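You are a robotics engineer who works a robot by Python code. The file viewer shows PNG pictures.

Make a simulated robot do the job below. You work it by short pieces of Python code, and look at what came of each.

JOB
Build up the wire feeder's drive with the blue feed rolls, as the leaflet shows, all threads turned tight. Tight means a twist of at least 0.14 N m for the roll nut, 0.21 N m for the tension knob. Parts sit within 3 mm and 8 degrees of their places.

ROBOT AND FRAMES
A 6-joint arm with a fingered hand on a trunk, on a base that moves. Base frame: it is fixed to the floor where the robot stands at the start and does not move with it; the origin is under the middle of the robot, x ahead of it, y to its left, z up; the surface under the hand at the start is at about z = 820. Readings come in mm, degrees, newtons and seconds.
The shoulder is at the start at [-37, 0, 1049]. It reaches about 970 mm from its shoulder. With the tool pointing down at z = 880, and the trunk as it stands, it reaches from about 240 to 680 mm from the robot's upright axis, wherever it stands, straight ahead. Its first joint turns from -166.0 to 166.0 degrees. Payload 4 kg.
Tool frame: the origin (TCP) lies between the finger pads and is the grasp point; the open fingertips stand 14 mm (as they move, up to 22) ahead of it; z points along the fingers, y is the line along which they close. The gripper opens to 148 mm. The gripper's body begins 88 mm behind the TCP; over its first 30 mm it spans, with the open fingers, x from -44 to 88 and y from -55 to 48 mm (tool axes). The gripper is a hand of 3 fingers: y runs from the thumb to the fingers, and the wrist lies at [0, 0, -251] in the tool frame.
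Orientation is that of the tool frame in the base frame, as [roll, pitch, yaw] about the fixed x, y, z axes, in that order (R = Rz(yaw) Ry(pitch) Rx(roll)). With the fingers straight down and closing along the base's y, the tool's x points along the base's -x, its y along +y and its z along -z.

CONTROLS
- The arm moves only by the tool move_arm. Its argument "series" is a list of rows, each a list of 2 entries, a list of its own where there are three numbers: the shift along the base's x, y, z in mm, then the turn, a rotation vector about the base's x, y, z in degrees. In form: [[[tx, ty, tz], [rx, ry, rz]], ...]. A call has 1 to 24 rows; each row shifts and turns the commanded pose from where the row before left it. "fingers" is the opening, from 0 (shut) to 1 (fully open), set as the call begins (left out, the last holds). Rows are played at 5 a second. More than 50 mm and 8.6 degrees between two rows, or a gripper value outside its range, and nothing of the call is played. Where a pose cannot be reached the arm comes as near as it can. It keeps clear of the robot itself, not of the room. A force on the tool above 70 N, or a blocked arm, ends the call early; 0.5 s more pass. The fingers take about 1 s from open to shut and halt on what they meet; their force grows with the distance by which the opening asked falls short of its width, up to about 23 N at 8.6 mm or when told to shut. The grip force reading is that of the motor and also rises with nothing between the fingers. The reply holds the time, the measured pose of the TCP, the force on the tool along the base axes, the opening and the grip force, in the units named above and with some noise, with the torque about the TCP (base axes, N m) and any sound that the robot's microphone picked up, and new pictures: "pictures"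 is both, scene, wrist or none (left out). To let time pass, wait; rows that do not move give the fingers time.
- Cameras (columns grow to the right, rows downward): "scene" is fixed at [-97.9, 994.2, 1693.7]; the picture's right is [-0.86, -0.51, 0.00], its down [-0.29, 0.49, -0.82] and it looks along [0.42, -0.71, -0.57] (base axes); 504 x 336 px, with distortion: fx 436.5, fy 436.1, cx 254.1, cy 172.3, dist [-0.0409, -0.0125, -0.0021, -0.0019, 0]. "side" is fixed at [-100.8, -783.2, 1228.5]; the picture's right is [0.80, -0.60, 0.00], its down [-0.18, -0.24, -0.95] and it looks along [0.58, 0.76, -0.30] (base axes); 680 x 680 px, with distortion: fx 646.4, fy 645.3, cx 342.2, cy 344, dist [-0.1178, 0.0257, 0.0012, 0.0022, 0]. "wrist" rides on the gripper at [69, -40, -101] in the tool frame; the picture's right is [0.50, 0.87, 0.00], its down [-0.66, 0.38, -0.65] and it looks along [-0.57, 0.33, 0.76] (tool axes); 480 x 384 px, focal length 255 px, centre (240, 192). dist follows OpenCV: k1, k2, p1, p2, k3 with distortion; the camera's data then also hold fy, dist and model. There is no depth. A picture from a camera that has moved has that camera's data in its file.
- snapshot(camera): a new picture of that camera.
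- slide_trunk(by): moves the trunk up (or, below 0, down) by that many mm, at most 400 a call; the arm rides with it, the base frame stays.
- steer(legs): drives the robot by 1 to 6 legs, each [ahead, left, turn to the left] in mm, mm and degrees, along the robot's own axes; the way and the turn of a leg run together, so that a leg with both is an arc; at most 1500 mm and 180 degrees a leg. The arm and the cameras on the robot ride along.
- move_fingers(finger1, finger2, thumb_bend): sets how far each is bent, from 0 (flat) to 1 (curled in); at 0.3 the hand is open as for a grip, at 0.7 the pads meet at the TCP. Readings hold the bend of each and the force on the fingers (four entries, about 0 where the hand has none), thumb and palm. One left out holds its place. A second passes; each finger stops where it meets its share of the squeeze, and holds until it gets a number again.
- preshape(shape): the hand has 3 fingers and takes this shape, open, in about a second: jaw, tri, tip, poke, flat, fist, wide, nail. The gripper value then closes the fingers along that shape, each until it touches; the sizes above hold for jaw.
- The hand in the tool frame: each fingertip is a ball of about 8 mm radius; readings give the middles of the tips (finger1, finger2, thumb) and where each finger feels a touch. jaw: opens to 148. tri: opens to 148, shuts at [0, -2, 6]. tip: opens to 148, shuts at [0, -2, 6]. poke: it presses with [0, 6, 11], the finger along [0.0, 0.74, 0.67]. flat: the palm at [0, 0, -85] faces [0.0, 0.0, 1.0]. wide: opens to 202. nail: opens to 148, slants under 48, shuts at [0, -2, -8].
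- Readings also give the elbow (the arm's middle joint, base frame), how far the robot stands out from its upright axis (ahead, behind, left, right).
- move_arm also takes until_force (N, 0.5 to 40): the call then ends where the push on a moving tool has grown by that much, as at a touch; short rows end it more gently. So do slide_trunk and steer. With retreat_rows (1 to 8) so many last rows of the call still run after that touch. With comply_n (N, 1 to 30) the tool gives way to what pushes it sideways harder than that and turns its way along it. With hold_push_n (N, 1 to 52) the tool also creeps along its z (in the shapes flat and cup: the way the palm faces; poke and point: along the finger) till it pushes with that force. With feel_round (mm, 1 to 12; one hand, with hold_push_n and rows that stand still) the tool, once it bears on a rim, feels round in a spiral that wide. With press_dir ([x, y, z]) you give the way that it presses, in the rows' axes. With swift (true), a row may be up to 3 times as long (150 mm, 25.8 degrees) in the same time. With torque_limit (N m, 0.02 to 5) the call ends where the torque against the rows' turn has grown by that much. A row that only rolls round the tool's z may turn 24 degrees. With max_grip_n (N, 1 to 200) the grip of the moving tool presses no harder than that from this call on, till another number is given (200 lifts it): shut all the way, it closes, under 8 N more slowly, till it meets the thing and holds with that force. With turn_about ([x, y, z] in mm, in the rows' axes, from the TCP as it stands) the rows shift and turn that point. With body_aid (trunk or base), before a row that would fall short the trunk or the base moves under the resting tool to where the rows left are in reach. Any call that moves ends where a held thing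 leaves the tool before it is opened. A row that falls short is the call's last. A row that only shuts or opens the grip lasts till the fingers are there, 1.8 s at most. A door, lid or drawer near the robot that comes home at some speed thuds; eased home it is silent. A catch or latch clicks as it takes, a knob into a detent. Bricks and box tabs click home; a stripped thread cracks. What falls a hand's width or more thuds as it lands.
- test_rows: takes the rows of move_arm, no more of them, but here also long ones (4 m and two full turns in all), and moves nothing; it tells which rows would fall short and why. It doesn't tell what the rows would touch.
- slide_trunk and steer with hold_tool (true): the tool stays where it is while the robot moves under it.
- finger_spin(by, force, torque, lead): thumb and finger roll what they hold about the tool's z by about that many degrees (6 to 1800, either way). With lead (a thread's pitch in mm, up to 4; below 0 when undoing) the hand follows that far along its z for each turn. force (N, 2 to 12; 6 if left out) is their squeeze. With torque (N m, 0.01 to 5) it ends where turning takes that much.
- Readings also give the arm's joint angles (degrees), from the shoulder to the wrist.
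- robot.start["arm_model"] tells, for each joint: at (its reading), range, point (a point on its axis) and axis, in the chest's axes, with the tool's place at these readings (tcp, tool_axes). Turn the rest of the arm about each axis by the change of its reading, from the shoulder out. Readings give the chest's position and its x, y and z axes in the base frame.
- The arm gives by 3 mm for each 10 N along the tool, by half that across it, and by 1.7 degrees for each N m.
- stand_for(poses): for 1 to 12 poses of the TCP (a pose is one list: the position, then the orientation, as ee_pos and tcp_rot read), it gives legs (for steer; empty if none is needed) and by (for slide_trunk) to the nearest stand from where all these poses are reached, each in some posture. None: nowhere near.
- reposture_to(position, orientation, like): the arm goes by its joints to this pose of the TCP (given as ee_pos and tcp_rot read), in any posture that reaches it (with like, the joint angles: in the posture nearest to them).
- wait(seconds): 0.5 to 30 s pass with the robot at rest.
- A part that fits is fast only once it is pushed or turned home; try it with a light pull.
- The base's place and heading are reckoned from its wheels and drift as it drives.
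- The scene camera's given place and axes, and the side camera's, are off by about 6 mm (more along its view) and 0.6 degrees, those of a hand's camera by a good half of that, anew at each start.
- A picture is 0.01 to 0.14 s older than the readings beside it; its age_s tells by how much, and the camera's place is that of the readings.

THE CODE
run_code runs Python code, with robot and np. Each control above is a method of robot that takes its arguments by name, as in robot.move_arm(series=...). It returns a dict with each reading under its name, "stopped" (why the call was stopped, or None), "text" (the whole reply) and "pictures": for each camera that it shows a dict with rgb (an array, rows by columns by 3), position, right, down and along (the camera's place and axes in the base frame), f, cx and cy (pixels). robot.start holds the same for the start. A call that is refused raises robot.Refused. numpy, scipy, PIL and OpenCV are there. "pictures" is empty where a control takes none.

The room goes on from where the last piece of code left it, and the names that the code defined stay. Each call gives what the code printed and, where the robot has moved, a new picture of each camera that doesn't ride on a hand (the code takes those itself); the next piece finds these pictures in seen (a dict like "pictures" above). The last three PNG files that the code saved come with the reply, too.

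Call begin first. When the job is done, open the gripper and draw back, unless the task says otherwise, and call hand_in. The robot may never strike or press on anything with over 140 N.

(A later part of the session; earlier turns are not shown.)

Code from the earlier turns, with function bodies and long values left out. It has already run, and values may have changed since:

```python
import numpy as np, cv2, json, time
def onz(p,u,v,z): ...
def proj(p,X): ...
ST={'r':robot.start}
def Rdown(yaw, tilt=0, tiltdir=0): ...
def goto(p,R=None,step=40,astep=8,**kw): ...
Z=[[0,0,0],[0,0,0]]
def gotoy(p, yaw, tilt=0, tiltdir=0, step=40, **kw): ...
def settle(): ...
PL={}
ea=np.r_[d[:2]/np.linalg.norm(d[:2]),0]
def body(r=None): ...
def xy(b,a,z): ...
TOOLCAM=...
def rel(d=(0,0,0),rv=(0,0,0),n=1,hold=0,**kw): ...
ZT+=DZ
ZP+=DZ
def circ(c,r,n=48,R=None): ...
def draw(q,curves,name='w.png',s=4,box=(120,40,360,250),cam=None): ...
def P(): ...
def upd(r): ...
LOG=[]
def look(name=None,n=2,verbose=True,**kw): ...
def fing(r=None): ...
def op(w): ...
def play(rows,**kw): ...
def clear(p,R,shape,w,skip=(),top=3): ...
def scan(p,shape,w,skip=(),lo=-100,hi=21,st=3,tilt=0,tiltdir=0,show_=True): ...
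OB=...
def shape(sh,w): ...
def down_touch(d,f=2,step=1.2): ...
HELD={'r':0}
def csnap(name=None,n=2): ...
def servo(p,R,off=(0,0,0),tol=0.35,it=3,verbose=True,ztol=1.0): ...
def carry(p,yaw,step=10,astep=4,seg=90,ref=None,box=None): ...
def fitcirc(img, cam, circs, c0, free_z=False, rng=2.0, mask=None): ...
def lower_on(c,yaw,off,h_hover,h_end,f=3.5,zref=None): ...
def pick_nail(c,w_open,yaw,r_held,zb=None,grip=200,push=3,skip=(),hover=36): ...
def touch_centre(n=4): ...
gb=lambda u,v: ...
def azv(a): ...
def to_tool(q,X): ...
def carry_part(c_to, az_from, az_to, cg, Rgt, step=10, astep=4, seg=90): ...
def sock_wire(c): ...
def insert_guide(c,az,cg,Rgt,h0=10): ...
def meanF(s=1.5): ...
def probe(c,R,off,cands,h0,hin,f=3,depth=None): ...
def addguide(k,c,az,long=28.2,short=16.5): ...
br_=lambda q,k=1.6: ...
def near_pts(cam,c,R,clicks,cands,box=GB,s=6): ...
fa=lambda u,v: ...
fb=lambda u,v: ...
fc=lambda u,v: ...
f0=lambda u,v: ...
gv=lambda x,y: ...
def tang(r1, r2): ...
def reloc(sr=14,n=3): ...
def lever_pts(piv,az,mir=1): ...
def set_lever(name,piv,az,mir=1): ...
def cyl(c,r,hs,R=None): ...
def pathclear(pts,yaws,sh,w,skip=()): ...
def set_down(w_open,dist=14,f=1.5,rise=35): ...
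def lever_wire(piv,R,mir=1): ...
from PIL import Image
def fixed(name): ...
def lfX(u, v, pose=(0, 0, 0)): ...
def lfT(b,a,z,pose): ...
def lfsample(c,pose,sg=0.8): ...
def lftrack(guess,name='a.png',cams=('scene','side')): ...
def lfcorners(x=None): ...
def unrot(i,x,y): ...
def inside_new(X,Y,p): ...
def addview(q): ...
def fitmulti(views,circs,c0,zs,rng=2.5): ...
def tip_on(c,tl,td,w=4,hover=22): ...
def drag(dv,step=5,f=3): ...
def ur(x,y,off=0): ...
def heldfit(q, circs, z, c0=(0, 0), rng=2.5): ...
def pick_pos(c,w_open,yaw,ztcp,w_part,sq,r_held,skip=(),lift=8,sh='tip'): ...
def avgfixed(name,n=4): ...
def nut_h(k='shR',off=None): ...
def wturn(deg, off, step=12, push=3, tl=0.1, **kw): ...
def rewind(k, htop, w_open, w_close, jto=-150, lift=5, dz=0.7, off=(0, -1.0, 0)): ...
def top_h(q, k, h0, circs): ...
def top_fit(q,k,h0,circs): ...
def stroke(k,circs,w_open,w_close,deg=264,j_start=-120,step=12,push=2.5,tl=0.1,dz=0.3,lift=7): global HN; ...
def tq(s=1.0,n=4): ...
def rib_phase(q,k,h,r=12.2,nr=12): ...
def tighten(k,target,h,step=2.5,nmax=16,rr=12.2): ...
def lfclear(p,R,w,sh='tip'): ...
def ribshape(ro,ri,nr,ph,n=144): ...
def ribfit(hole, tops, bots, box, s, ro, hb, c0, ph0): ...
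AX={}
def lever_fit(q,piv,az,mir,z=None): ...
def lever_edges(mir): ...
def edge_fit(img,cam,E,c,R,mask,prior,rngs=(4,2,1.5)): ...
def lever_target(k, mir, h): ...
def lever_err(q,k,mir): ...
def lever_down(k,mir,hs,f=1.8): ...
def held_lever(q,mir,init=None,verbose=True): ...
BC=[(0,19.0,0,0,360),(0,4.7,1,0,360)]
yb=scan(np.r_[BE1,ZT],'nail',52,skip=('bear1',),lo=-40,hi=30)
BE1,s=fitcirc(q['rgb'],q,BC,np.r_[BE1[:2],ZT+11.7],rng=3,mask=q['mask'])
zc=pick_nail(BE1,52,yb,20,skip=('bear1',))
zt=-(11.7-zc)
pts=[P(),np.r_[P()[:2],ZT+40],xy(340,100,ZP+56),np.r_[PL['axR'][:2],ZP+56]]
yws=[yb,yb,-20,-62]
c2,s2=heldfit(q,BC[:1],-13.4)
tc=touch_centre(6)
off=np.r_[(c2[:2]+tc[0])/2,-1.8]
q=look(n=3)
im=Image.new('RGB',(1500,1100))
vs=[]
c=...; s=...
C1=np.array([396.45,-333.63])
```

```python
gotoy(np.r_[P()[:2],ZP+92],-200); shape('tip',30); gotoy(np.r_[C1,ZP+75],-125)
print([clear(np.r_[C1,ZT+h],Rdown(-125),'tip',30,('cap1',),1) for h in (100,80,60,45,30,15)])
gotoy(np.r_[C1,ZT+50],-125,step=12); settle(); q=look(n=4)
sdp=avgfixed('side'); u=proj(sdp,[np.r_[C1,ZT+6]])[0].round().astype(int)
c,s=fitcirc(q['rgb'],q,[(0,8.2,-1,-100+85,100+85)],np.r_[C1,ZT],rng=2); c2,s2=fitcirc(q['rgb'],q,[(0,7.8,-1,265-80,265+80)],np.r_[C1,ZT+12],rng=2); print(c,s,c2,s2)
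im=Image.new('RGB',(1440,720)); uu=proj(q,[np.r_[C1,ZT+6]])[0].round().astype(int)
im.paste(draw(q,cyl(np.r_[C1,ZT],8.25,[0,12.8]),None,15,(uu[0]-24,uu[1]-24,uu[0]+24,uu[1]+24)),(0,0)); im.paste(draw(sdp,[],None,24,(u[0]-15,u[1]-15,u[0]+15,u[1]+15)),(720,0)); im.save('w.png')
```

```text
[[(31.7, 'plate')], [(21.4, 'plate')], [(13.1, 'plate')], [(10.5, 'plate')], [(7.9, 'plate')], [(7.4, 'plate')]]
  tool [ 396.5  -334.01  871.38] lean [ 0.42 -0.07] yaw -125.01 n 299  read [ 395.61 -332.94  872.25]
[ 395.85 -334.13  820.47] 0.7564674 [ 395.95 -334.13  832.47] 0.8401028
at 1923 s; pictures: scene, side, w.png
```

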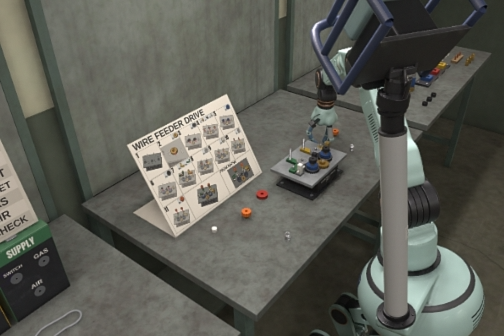

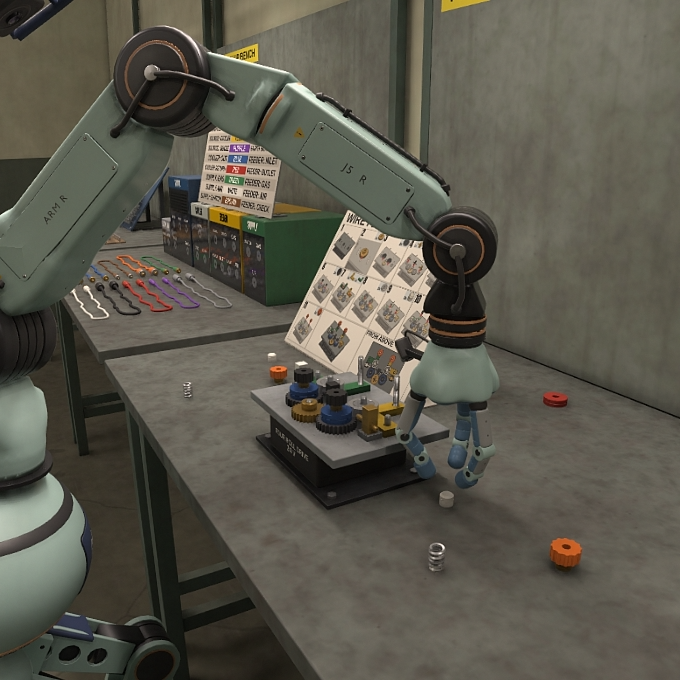

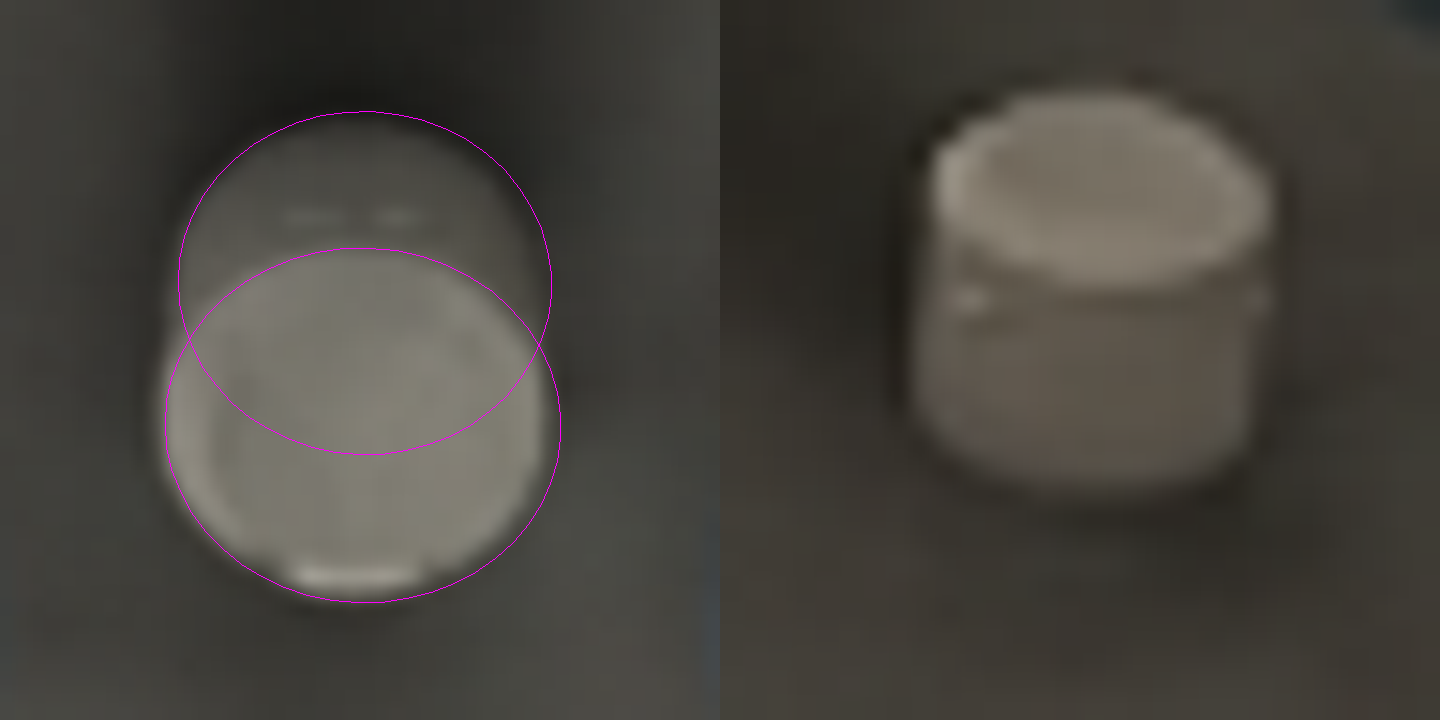

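```python
def pick_low(c,w_open,yaw,r_held,grip=10,skip=(),push=3):
    c=np.array(c[:2],float); R=Rdown(yaw); print('clear',clear(np.r_[c,ZT+15],R,'tip',w_open,skip))
    gotoy(np.r_[c,ZT+34],yaw,step=10); servo(np.r_[c,ZT+34],R,tol=0.4,it=2)
    rel((0,0,-15),n=6,until_force=3); servo(np.r_[c,ZT+19],R,tol=0.35,it=3,ztol=1.5)
    down_touch(8,2,step=0.8); play([Z]*3,hold_push_n=push)
    play([Z]*9,fingers=0.0,max_grip_n=grip,hold_push_n=push); fing(); HELD['r']=r_held
    q=look(); zc=q['T'][2]-ZT
    rel((0,0,7),n=4,hold=2); fing(); return zc
C1=(c[:2]+c2[:2])/2
zc=pick_low(C1,28,-125,10,skip=('cap1',)); print(zc); OB.pop('cap1')
q=look(n=4); print(touch_centre(6))
c,s=heldfit(q,[(0,7.8,0,0,360)],zc-12.5); print(c,s)
draw(q,[circ(c,8),circ(c+[0,0,12.5],8)],'w.png',10,(200,125,280,195),cam=TOOLCAM)
```

```text
clear [(7.9, 'plate'), (11.9, 'postR'), (24.7, 'pivR')]
  servo err [0.35 0.34 0.39] rot [0.19 0.14 0.14] iters 2 n 191 med 0.24
  servo err [0.14 0.33 0.22] rot [0.14 0.14 0.14] iters 3 n 121 med 0.3
STOPPED stopped in row 8: the force on the tool changed by as much as was asked; the commanded pose now lies on the row's line, as far along as the tool got
  width 13.3 grip 10.7 ff [9.6, 7.9, 0.1, 0.0, 10.5, 0.1] tips [[11.5, 6.8, 5.4], [-10.9, 6.9, 5.4], [-0.1, -13.1, 4.1]] touch [[8.3, 4.2, 6.5], [-6.3, 4.3, 5.3], [-0.2, -8.5, 7.2]] F [0.16, 0.18, 2.95] T [0.04, 0.02, 0.01]
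  tool [ 395.93 -333.81  834.79] lean [ 0.1  -0.09] yaw -125.2 n 81  read [ 393.61 -332.64  834.45]
  width 13.3 grip 10.4 ff [8.6, 7.8, 0.0, 0.0, 8.4, 0.0] tips [[11.5, 6.8, 5.4], [-10.9, 6.9, 5.4], [-0.1, -13.1, 4.1]] touch [[7.2, 3.9, 4.9], [-5.7, 4.1, 5.3], [-0.1, -8.1, 5.4]] F [-0.24, -0.07, 0.11] T [0.02, 0.0, 0.0]
14.329280801308983
  tool [ 395.79 -333.66  840.79] lean [ 0.12 -0.16] yaw -125.2 n 116  read [ 394.11 -333.94  841.15]
(array([0.99, 0.03]), 8.072372436677847, array([5.  , 5.  , 4.75]))
[-2.1   2.    1.83] 0.022603158
at 1937 s; pictures: scene, side, w.png
```

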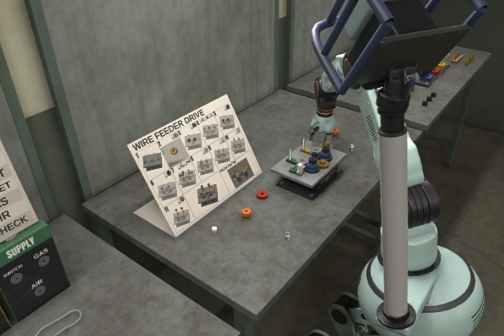

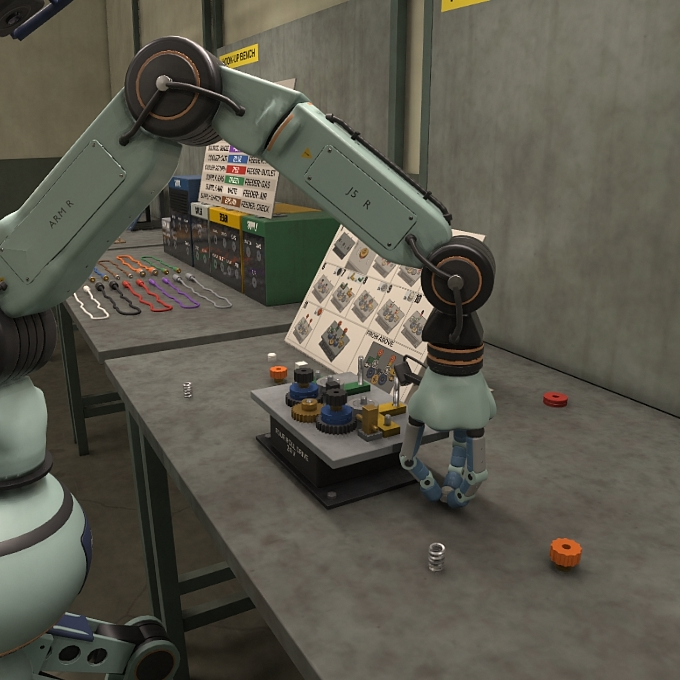

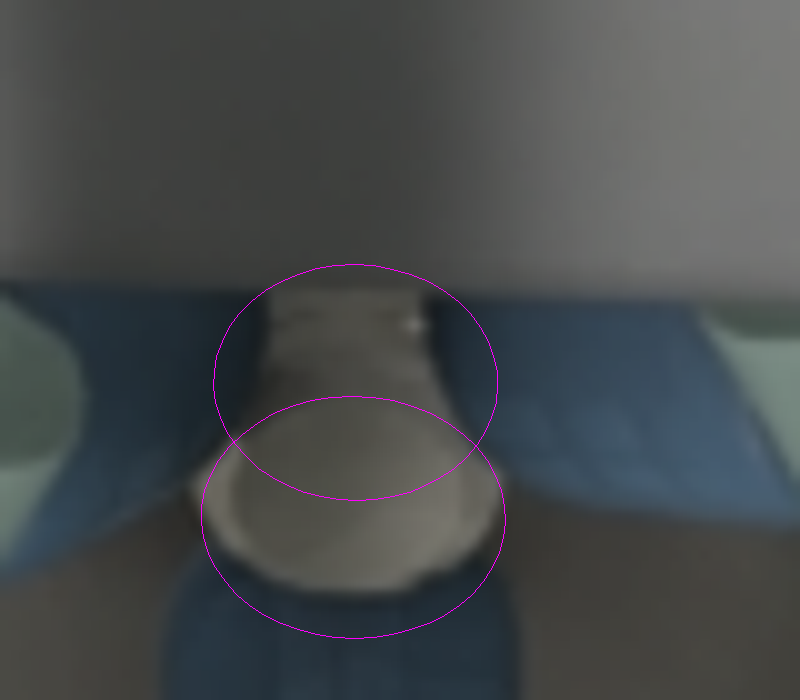

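```python
ref=csnap(n=1); box=(222,162,250,184)
yR=-24-120
carry(P()+ea*12+[0,0,25],-125,step=6); carry(np.r_[P()[:2],ZP+76],-125,ref=ref,box=box)
carry(np.r_[PL['axR'][:2],ZP+76],yR,ref=ref,box=box); carry(np.r_[PL['axR'][:2],ZP+66],yR); fing()
q=look(n=5); tc=touch_centre(8); tp=np.mean([settle()['fingertips'] for i in range(4)],0); print(tc,tp[:,:2].mean(0))
c=np.array([0.3,0.1,1.8])
im=draw(q,[circ(c,8),circ(c+[0,0,12.5],8),circ(to_tool(q,PL['axR']),3.0)],'w.png',10,(195,105,285,195),cam=TOOLCAM)
```

```text
at [ 394. -346.  866.] w 14.1 ff 9.5 8.0 8.9
   at [ 393. -346.  916.] w 13.5 ff 8.6 7.5 8.3  held shift px [ 0.07 -0.61] rot 0.6 cc 0.945
   at [ 393. -347.  966.] w 13.6 ff 9.1 7.8 8.7  held shift px [-0.55  0.38] rot 0.2 cc 0.918
   at [ 383. -279.  966.] w 13.9 ff 9.1 7.7 8.9  held shift px [-0.17 -0.05] rot -0.0 cc 0.873
   at [ 371. -211.  967.] w 13.2 ff 8.4 7.6 8.6  held shift px [-0.08  0.1 ] rot 0.6 cc 0.823
   at [ 371. -211.  957.] w 13.2 ff 8.5 7.6 8.5
  width 13.2 grip 9.9 ff [8.5, 7.6, 0.0, 0.1, 8.5, 0.0] tips [[11.5, 6.9, 4.9], [-11.0, 5.5, 5.5], [-0.1, -13.1, 4.1]] touch [[7.7, 3.7, 3.7], [-4.8, 4.4, 4.8], [-0.4, -8.2, 5.4]] F [0.3, 0.5, -0.8] T [0.0, -0.01, 0.01]
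  tool [ 372.3  -210.86  957.93] lean [-0.16 -0.12] yaw -143.94 n 182  read [ 370.53 -210.78  957.35]
(array([0.83, 0.06]), 7.997239658146631, array([4.34, 5.04, 5.31])) [ 0.13 -0.23]
at 1954 s; pictures: scene, side, w.png
```

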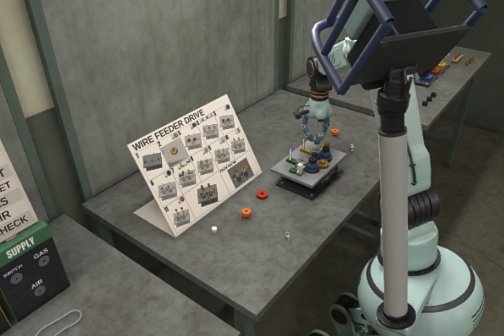

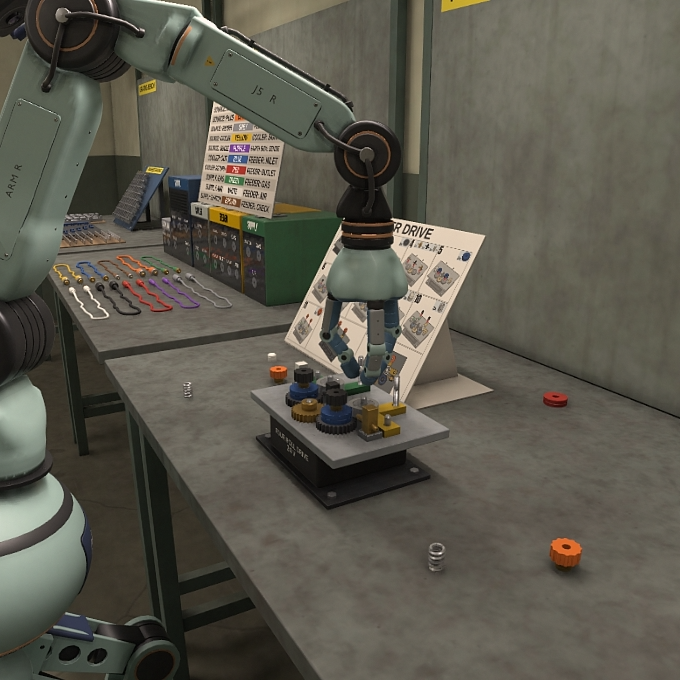

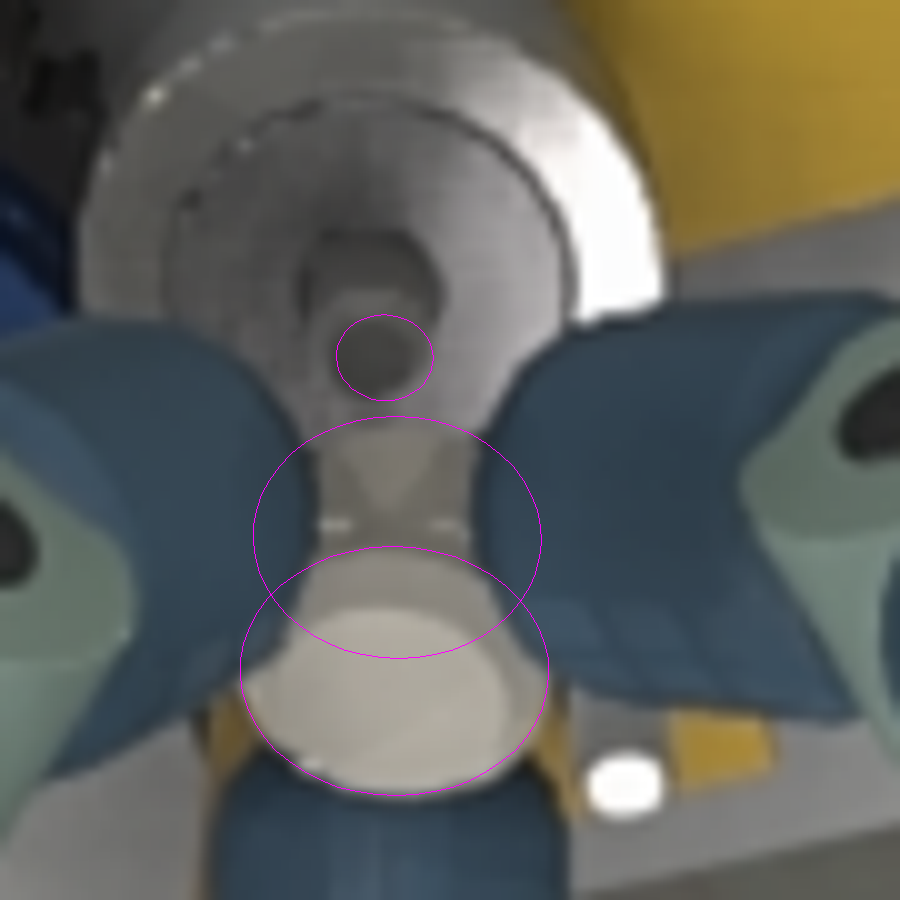

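```python
ax=onz(q,195+37.4,105+35.4,ZP+31.4); print(ax-PL['axR']); PL['axR']=ax
offC=np.array([0.1,0.0,14.0]); R=Rdown(yR); tg=np.r_[ax[:2],ZP+34.5]
goto(tg-R.apply(offC),R,step=5); q=servo(tg,R,off=offC,tol=0.3,it=4)
r=down_touch(12,2,step=0.7); F=meanF(1); print(F); fing(); q,e=nut_h('axR',offC)
draw(q,[circ(c,8),circ(c+[0,0,12.5],8)],'w.png',10,(195,105,285,195),cam=TOOLCAM)
```

```text
[-0.49  0.53  0.  ]
  servo err [0.22 0.05 0.24] rot [-0.15  0.23 -0.05] iters 2 n 174 med 0.12
[-0.07 -0.06  0.18]
  width 14.3 grip 9.8 ff [9.3, 6.8, 0.1, 0.1, 8.2, 0.0] tips [[11.5, 6.9, 4.9], [-11.0, 5.5, 5.5], [-0.1, -13.1, 4.1]] touch [[6.9, 4.3, 6.0], [-5.6, 4.1, 4.4], [0.9, -8.6, 5.1]] F [-0.07, -0.06, 0.18] T [0.0, 0.02, -0.04]
  bottom a,b,h [-0.11 -0.9  21.99] n 166
at 1962 s; pictures: scene, side, w.png
```

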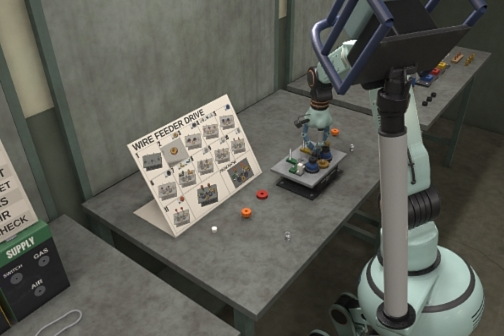

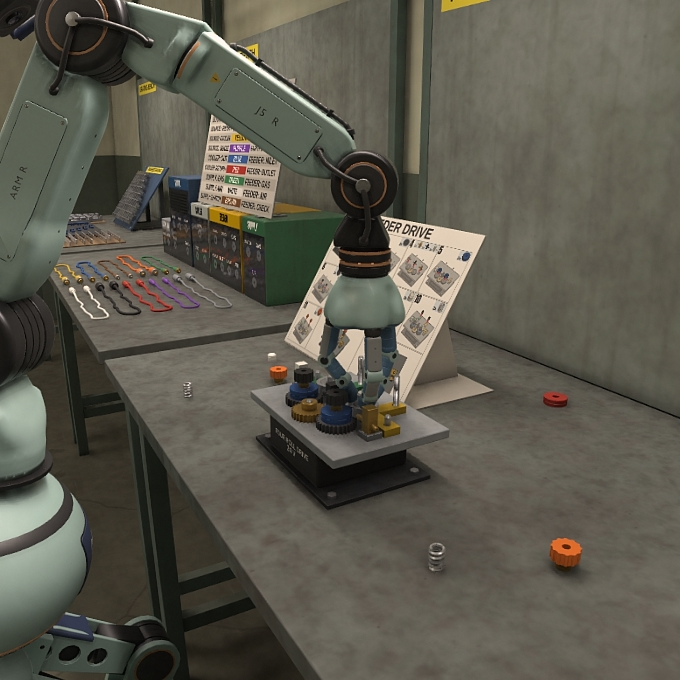

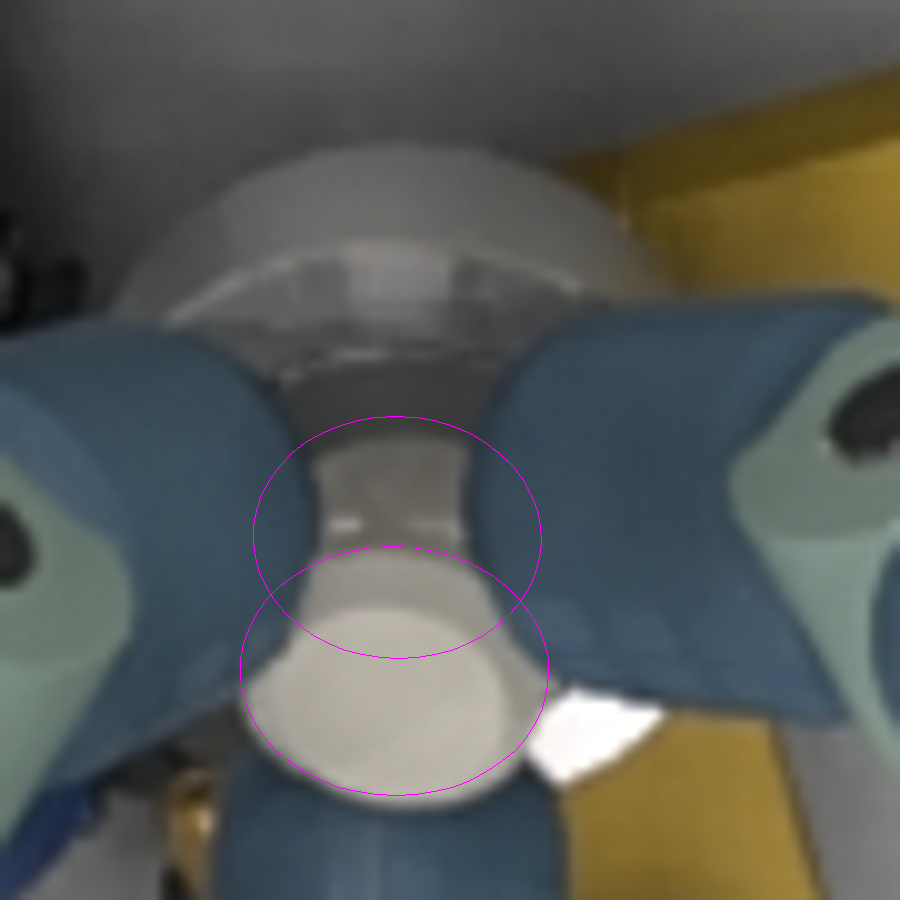

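```python
def cap_finish(k,yaw):
    r=down_touch(2,2,step=0.5); play([Z]*6,fingers=op(24),max_grip_n=200); fing(); HELD['r']=0
    rel((0,0,22),n=8,until_force=3); qa=look(n=3); CC=[(0,7.7,0,0,360)]
    print('top before',top_fit(qa,k,33.5,CC))
    play([Z]*5,fingers=op(1.0)); fing()
    servo(np.r_[PL[k][:2],ZP+55],Rdown(yaw),tol=0.4,it=2)
    down_touch(10,2,step=0.7); z0=look(verbose=False)['T'][2]
    for f in (6,12):
        play([Z]*6,hold_push_n=f); print('  push',f,'tcp h',round(look(verbose=False)['T'][2]-ZP,2),'from',round(z0-ZP,2),ST['r']['wrist_force'],ST['r']['finger forces'])
    rel((0,0,13),n=4); play([Z]*3,fingers=op(24)); qb=look(n=3); print('top after',top_fit(qb,k,33.5,CC))
    im=Image.new('RGB',(1440,720)); [im.paste(draw(v,cyl(np.r_[PL[k][:2],ZP],8,[21.3,33.5]),None,8,(190,95,280,185)),(720*i,0)) for i,v in enumerate((qa,qb))]; im.save('w.png')
cap_finish('axR',yR)
```

```text
STOPPED stopped in row 2: the force on the tool changed by as much as was asked; the commanded pose now lies on the row's line, as far along as the tool got
  width 23.3 grip 0.0 ff [0.1, 0.3, 0.0, 0.0, 0.0, 0.0] tips [[15.2, 9.2, 4.1], [-14.5, 9.5, 4.8], [0.4, -18.0, 4.3]] touch [None, [-13.9, 7.2, 14.6], None] F [-0.26, 0.04, 0.74] T [-0.02, 0.02, -0.01]
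  tool [ 370.32 -209.97  948.9 ] lean [0.26 0.15] yaw -143.95 n 188  read [ 369.12 -211.27  948.55]
top before (34.72, -0.42, 0.48)
  width 0.0 grip 23.2 ff [0.2, 0.1, 0.0, 0.0, 0.1, 0.1] tips [[4.1, 4.6, 6.1], [-4.9, 2.6, 4.8], [0.4, -5.5, 5.1]] touch None F [-0.04, -0.12, -0.28] T [0.02, 0.02, 0.0]
  servo err [-0.26  0.46  0.19] rot [-0.18  0.23 -0.05] iters 2 n 177 med 0.1
  >> heard: snap
STOPPED stopped in row 10: the force on the tool changed by as much as was asked; the commanded pose now lies on the row's line, as far along as the tool got
  push 6 tcp h 51.05 from 51.09 [0.4, 0.3, 4.9] [0.0, 0.0, 0.0, 0.0, 0.0, 0.0]
  push 12 tcp h 50.96 from 51.09 [-0.1, -1.9, 9.3] [0.0, 0.1, 0.0, 0.0, 0.0, 0.0]
  tool [ 371.13 -211.44  949.76] lean [0.45 0.01] yaw -143.94 n 188  read [ 371.03 -210.78  948.95]
top after (34.98, -0.01, 0.46)
at 1978 s; pictures: scene, side, w.png
```

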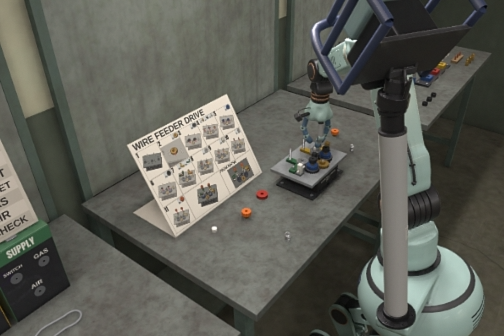

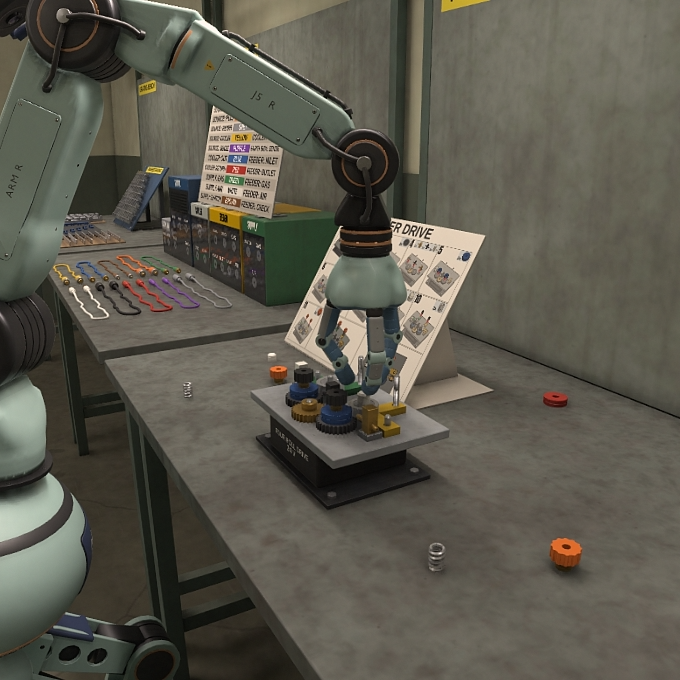

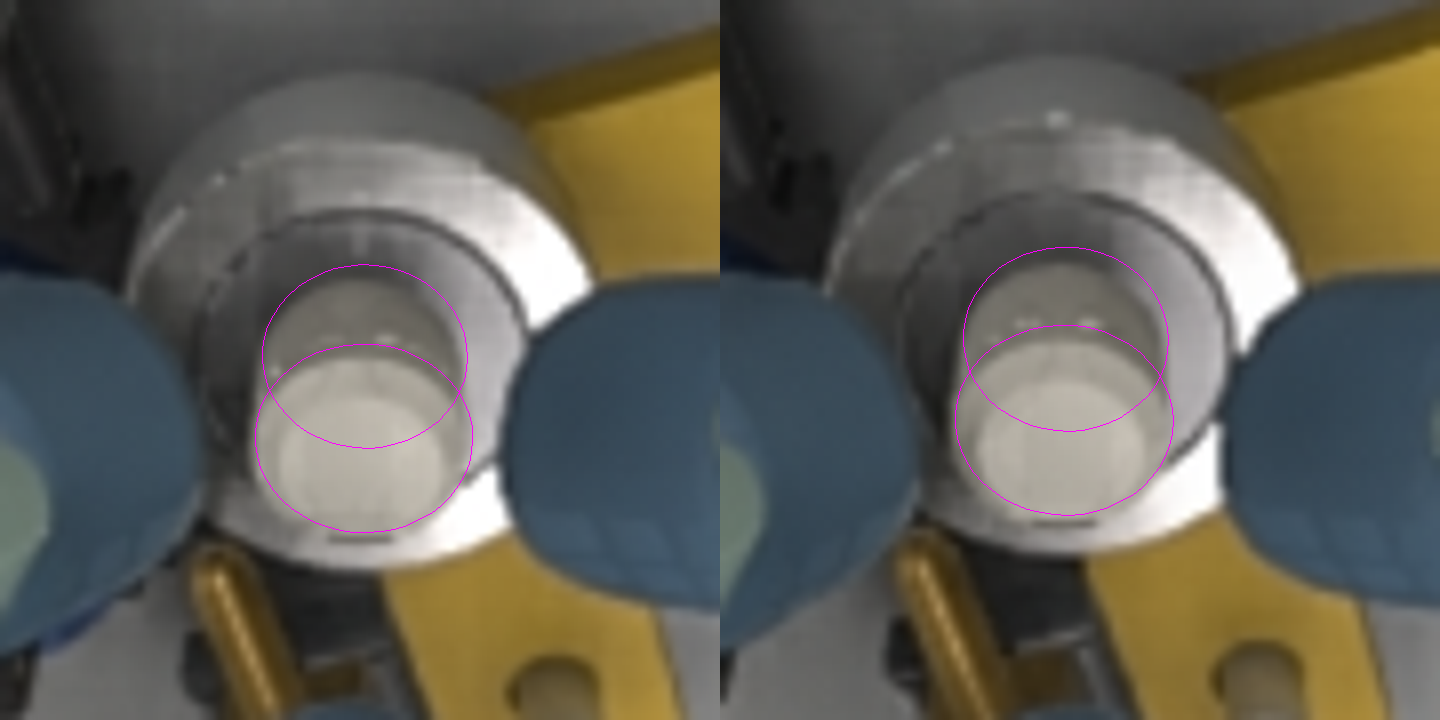

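```python
for t in LOG:
    if 'heard' in t: print(t.split('\n')[0],[l for l in t.split('\n') if 'heard' in l],t.split('\n')[1])
OB['capR']=('c',PL['axR'],8,ZP+21,ZP+35)
C2=np.array([497,224.]); yc=-52
print(clear(np.r_[C2,ZT+15],Rdown(yc),'tip',28,('cap2',)),[ (yy,lfclear(np.r_[C2,ZT+15],Rdown(yy),28)) for yy in (-30,-52,-70,-90)])
gotoy(np.r_[P()[:2],ZP+95],yR); gotoy(xy(400,100,ZP+95),-80); shape('tip',30); gotoy(np.r_[C2,ZT+90],yc); gotoy(np.r_[C2,ZT+50],yc,step=15); settle(); q=look(n=4)
a_=yc+210
c,s=fitcirc(q['rgb'],q,[(0,7.9,-1,a_+180-85,a_+180+85)],np.r_[C2,ZT+12],rng=4); c1,s1=fitcirc(q['rgb'],q,[(0,8.1,-1,a_-85,a_+85)],np.r_[c[:2],ZT],rng=2); print(c,s,c1,s1)
draw(q,cyl(np.r_[c[:2],ZT],8,[0,12.5]),'w.png',10,(200,80,280,160))
```

```text
t: 193.1 ['heard: thud'] ee_pos: [294.7, 177.0, 998.9]
t: 1972.5 ['heard: snap'] ee_pos: [372.3, -210.0, 942.0]
[(53.4, 'knob2'), (150.0, 'spring1'), (163.3, 'red1')] [(-30, 31.8), (-52, 32.7), (-70, 36.9), (-90, 44.8)]
  tool [497.25 224.11 870.31] lean [0.08 0.09] yaw -51.85 n 105  read [494.34 224.01 868.95]
[500.2  224.   832.47] 0.9103621 [500.2  224.1  820.47] 0.82594854
at 1987 s; pictures: scene, side, w.png
```

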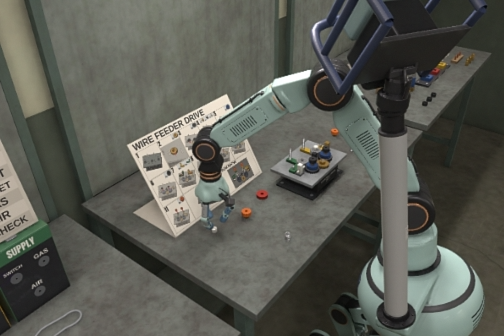

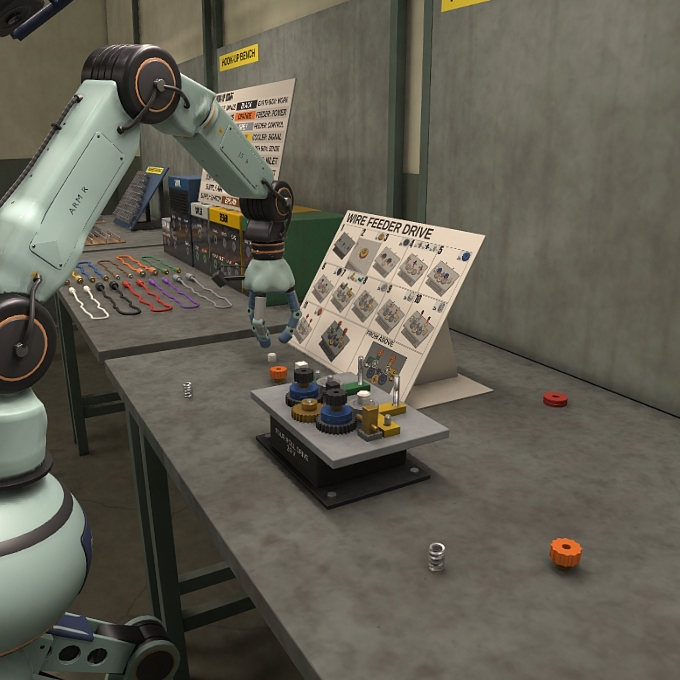

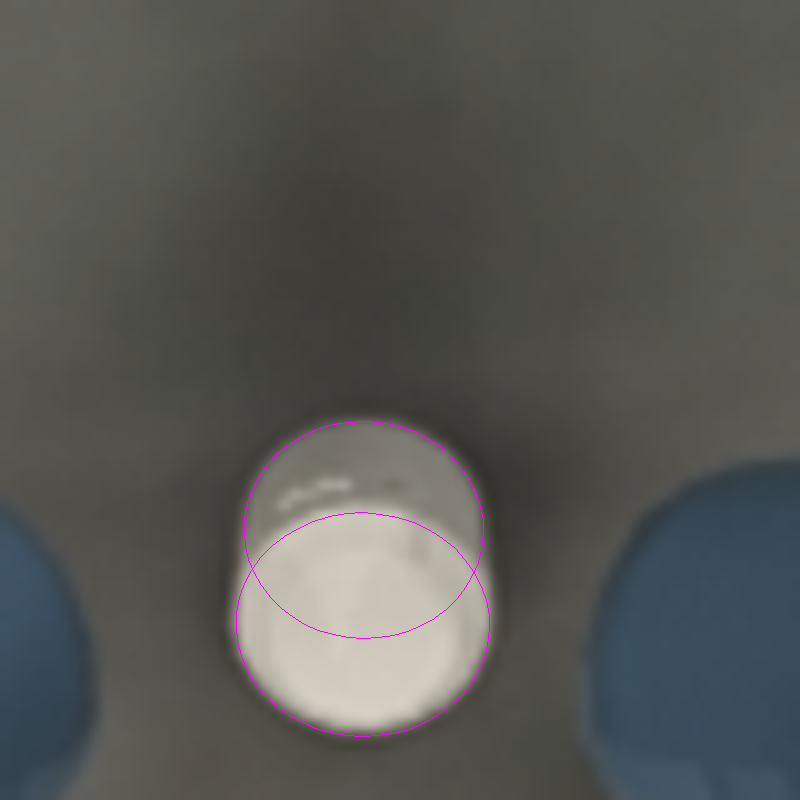

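```python
C2=(c[:2]+c1[:2])/2
zc=pick_low(C2,28,yc,10,skip=('cap2',)); print(zc); OB.pop('cap2')
ref=csnap(n=1); box=(222,162,250,184)
pts=[xy(400,270,ZT+55),xy(370,110,ZT+55),xy(370,100,ZP+76),np.r_[PL['axL'][:2],ZP+76]]
print(pathclear([P()+[0,0,25]]+pts,[yc]*5,'tip',14))
carry(P()+[0,0,25],yc,step=6)
for p in pts: carry(p,yc,ref=ref,box=box)
carry(np.r_[PL['axL'][:2],ZP+66],yc); fing()
q=look(n=5); tc=touch_centre(8); tp=np.mean([settle()['fingertips'] for i in range(4)],0); print(tc,tp[:,:2].mean(0))
c=np.array([0.3,0.1,zc-12.5])
im=draw(q,[circ(c,8),circ(c+[0,0,12.5],8),circ(to_tool(q,PL['axL']),3.0)],'w.png',10,(195,105,285,195),cam=TOOLCAM)
```

```text
clear [(54.0, 'knob2'), (153.1, 'spring1'), (163.3, 'red1')]
  servo err [ 0.27 -0.05  0.02] rot [-0.08  0.2  -0.16] iters 1 n 90 med 0.61
  servo err [ 0.03 -0.2  -0.27] rot [-0.03  0.12 -0.19] iters 0 n 67 med 0.71
STOPPED stopped in row 7: the force on the tool changed by as much as was asked; the commanded pose now lies on the row's line, as far along as the tool got
  width 12.0 grip 10.2 ff [10.6, 9.0, 0.1, 0.0, 8.9, 0.0] tips [[12.3, 6.5, 5.7], [-12.7, 7.4, 4.8], [-0.1, -11.4, 4.1]] touch [[7.3, 5.3, 6.7], [-6.5, 4.9, 5.1], [-0.2, -7.1, 6.3]] F [0.08, 0.46, 2.52] T [0.0, -0.02, 0.01]
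  tool [500.76 224.5  834.69] lean [0.14 0.11] yaw -51.93 n 78  read [499.04 224.39 835.35]
  width 12.1 grip 9.8 ff [9.1, 8.8, 0.0, 0.0, 8.3, 0.0] tips [[12.3, 6.5, 5.7], [-12.7, 7.4, 4.8], [-0.1, -11.4, 4.1]] touch [[7.0, 3.5, 5.0], [-7.4, 4.7, 6.3], [-0.2, -7.2, 4.9]] F [-0.03, 0.22, -0.26] T [-0.01, 0.0, -0.02]
14.228803022267243
(22.7, 'nutL')
   at [500. 225. 866.] w 12.1 ff 9.0 7.9 7.9
   at [430. 218. 875.] w 12.1 ff 9.0 7.9 8.0  held shift px [ 0.39 -0.03] rot 0.2 cc 0.959
   at [405. 141. 876.] w 13.0 ff 9.3 7.8 8.2  held shift px [-0.38  1.21] rot 2.9 cc 0.951
   at [381.  63. 874.] w 12.6 ff 8.2 7.8 7.1  held shift px [0.55 0.76] rot 0.7 cc 0.923
   at [380.  59. 921.] w 12.6 ff 8.3 7.7 7.1  held shift px [0.45 0.85] rot 1.3 cc 0.927
   at [380.  53. 967.] w 12.2 ff 8.8 8.6 7.1  held shift px [ 0.79 -0.11] rot -0.3 cc 0.925
   at [380. -36. 966.] w 12.2 ff 8.5 8.4 7.4  held shift px [0.21 0.07] rot 0.6 cc 0.912
   at [ 382. -126.  967.] w 12.2 ff 8.5 8.3 7.5  held shift px [0.21 0.06] rot 0.7 cc 0.893
   at [ 382. -125.  957.] w 12.2 ff 8.5 8.3 7.5
  width 12.2 grip 10.3 ff [8.5, 8.3, 0.0, 0.0, 7.5, 0.0] tips [[12.2, 6.1, 5.6], [-10.8, 5.9, 5.4], [0.5, -12.4, 4.9]] touch [[7.5, 4.2, 5.1], [-6.9, 3.4, 5.2], [1.1, -7.7, 5.1]] F [0.3, -1.0, -0.9] T [0.0, 0.02, -0.01]
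  tool [ 382.98 -124.8   957.39] lean [-0.09 -0.07] yaw -51.81 n 118  read [ 381.15 -124.4   957.25]
(array([0.3 , 0.86]), 8.010654865010173, array([5.05, 5.06, 4.86])) [0.37 0.28]
at 2021 s; pictures: scene, side, w.png
```

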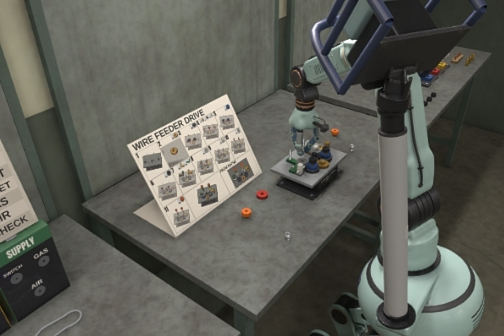

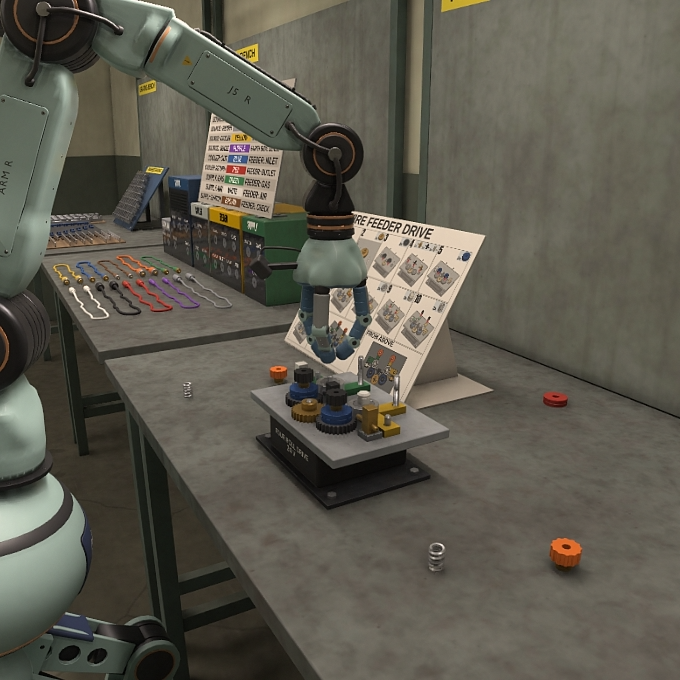

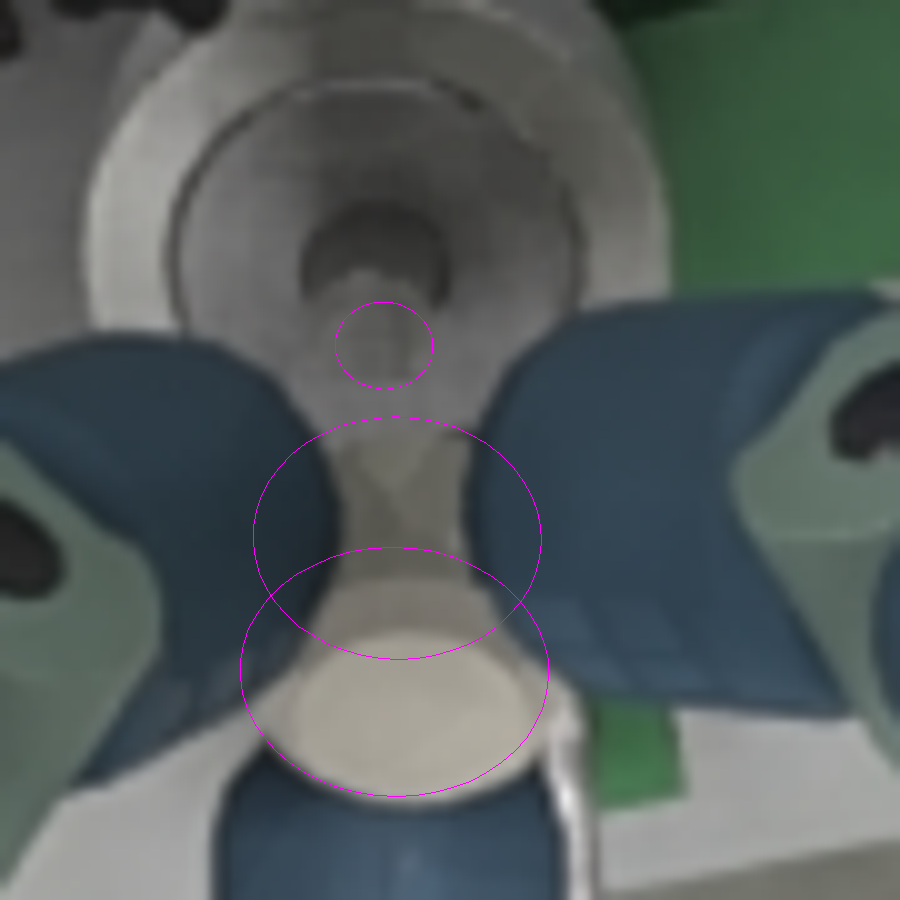

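```python
ax=onz(q,195+38.0,105+33.8,ZP+31.4); print(ax-PL['axL']); PL['axL']=ax
offC=np.array([0.6,0.2,14.0]); R=Rdown(yc); tg=np.r_[ax[:2],ZP+34.5]
goto(tg-R.apply(offC),R,step=5); q=servo(tg,R,off=offC,tol=0.3,it=4)
r=down_touch(12,2,step=0.7); F=meanF(1); print(F); fing(); q,e=nut_h('axL',offC)
draw(q,[circ(c,8),circ(c+[0,0,12.5],8)],'w.png',10,(195,105,285,195),cam=TOOLCAM)
```

```text
[-0.55 -0.04 -0.13]
  servo err [ 0.09  0.06 -0.43] rot [ 0.05 -0.06 -0.2 ] iters 1 n 107 med 0.12
[-0.25 -0.21  0.39]
  width 12.2 grip 10.0 ff [9.3, 8.0, 0.1, 0.0, 7.5, 0.1] tips [[11.9, 6.7, 5.3], [-10.6, 7.1, 4.5], [0.5, -12.4, 4.9]] touch [[7.2, 4.1, 5.3], [-6.4, 5.9, 5.0], [0.6, -7.3, 4.6]] F [-0.25, -0.21, 0.39] T [0.01, 0.03, 0.01]
  bottom a,b,h [ 0.35 -0.36 22.33] n 97
at 2029 s; pictures: scene, side, w.png
```

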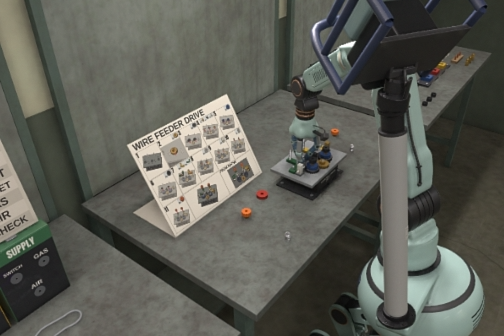

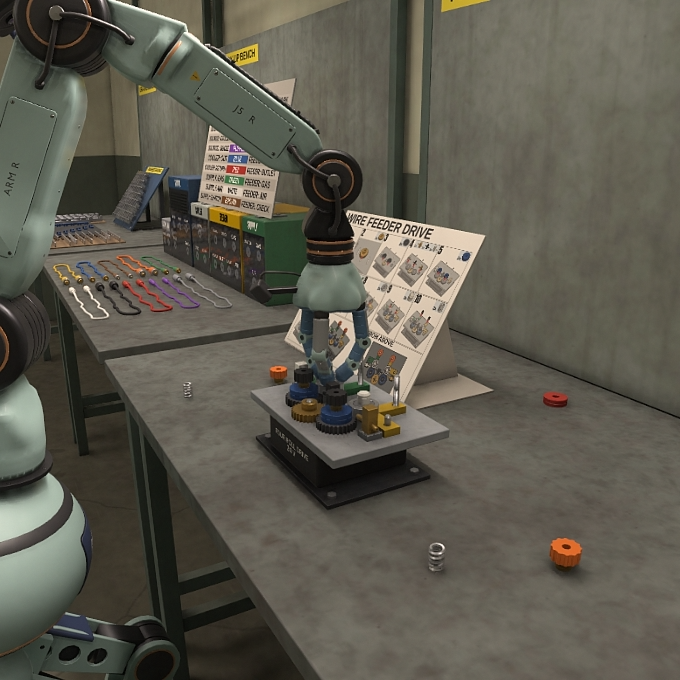

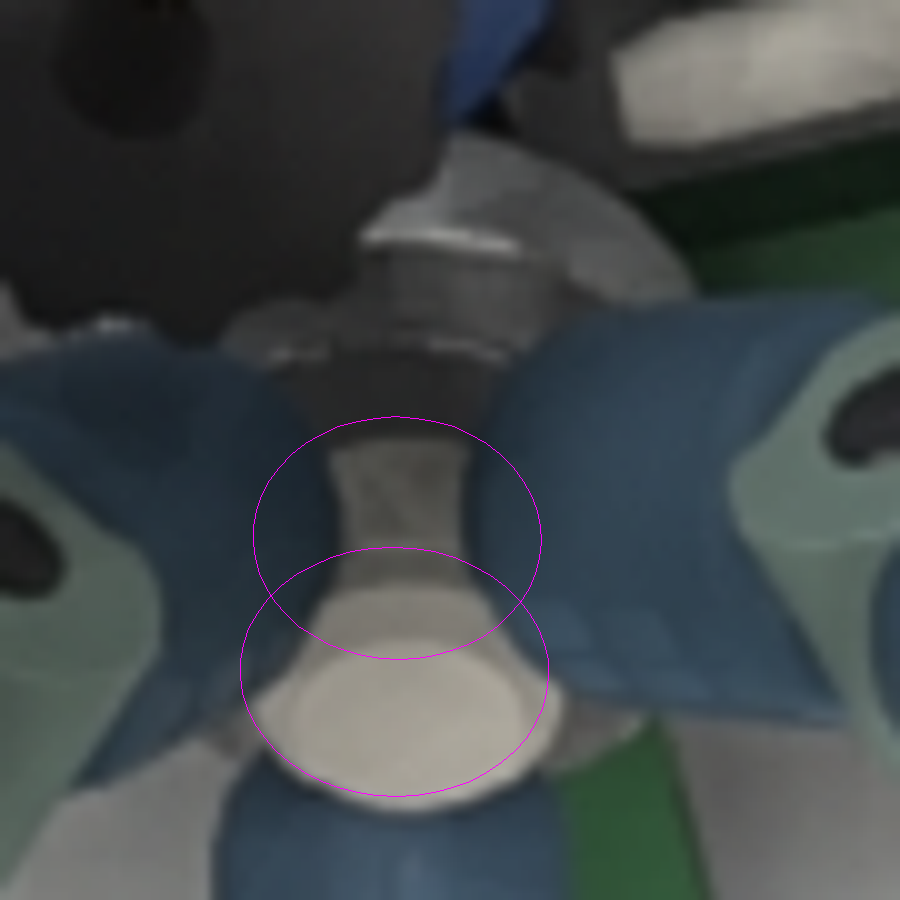

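```python
cap_finish('axL',yc); OB['capL']=('c',PL['axL'],8,ZP+21,ZP+35)
```

```text
STOPPED stopped in row 3: the force on the tool changed by as much as was asked; the commanded pose now lies on the row's line, as far along as the tool got
  width 22.5 grip 0.0 ff [0.1, 0.5, 0.0, 0.0, 0.1, 0.1] tips [[16.8, 7.8, 5.6], [-15.8, 9.6, 5.2], [-0.1, -16.8, 4.6]] touch [None, [-14.6, 9.7, 14.8], None] F [-0.18, -0.17, 0.59] T [-0.03, -0.02, 0.02]
  tool [ 381.34 -126.88  949.1 ] lean [-0.04 -0.06] yaw -51.82 n 107  read [ 380.14 -127.1   949.05]
top before (34.53, -0.71, 0.47)
  width 0.0 grip 23.4 ff [0.0, 0.1, 0.0, 0.1, 0.1, 0.0] tips [[5.3, 3.1, 6.1], [-5.4, 3.5, 6.2], [0.2, -6.3, 5.7]] touch None F [-0.09, 0.2, -0.03] T [-0.02, -0.02, -0.02]
  servo err [-0.46 -0.22  0.04] rot [ 0.04 -0.14 -0.18] iters 2 n 110 med 0.14
  >> heard: snap
STOPPED stopped in row 8: the force on the tool changed by as much as was asked; the commanded pose now lies on the row's line, as far along as the tool got
  push 6 tcp h 51.34 from 51.68 [-1.2, -0.3, 6.0] [0.0, 0.0, 0.0, 0.0, 0.0, 0.0]
  push 12 tcp h 51.11 from 51.68 [0.0, 0.4, 13.1] [0.0, 0.0, 0.0, 0.0, 0.0, 0.1]
  tool [ 381.57 -124.44  949.67] lean [-0.1  -0.07] yaw -51.81 n 117  read [ 379.74 -125.1   948.95]
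top after (34.96, -0.03, 0.45)
at 2045 s; pictures: scene, side, w.png
```

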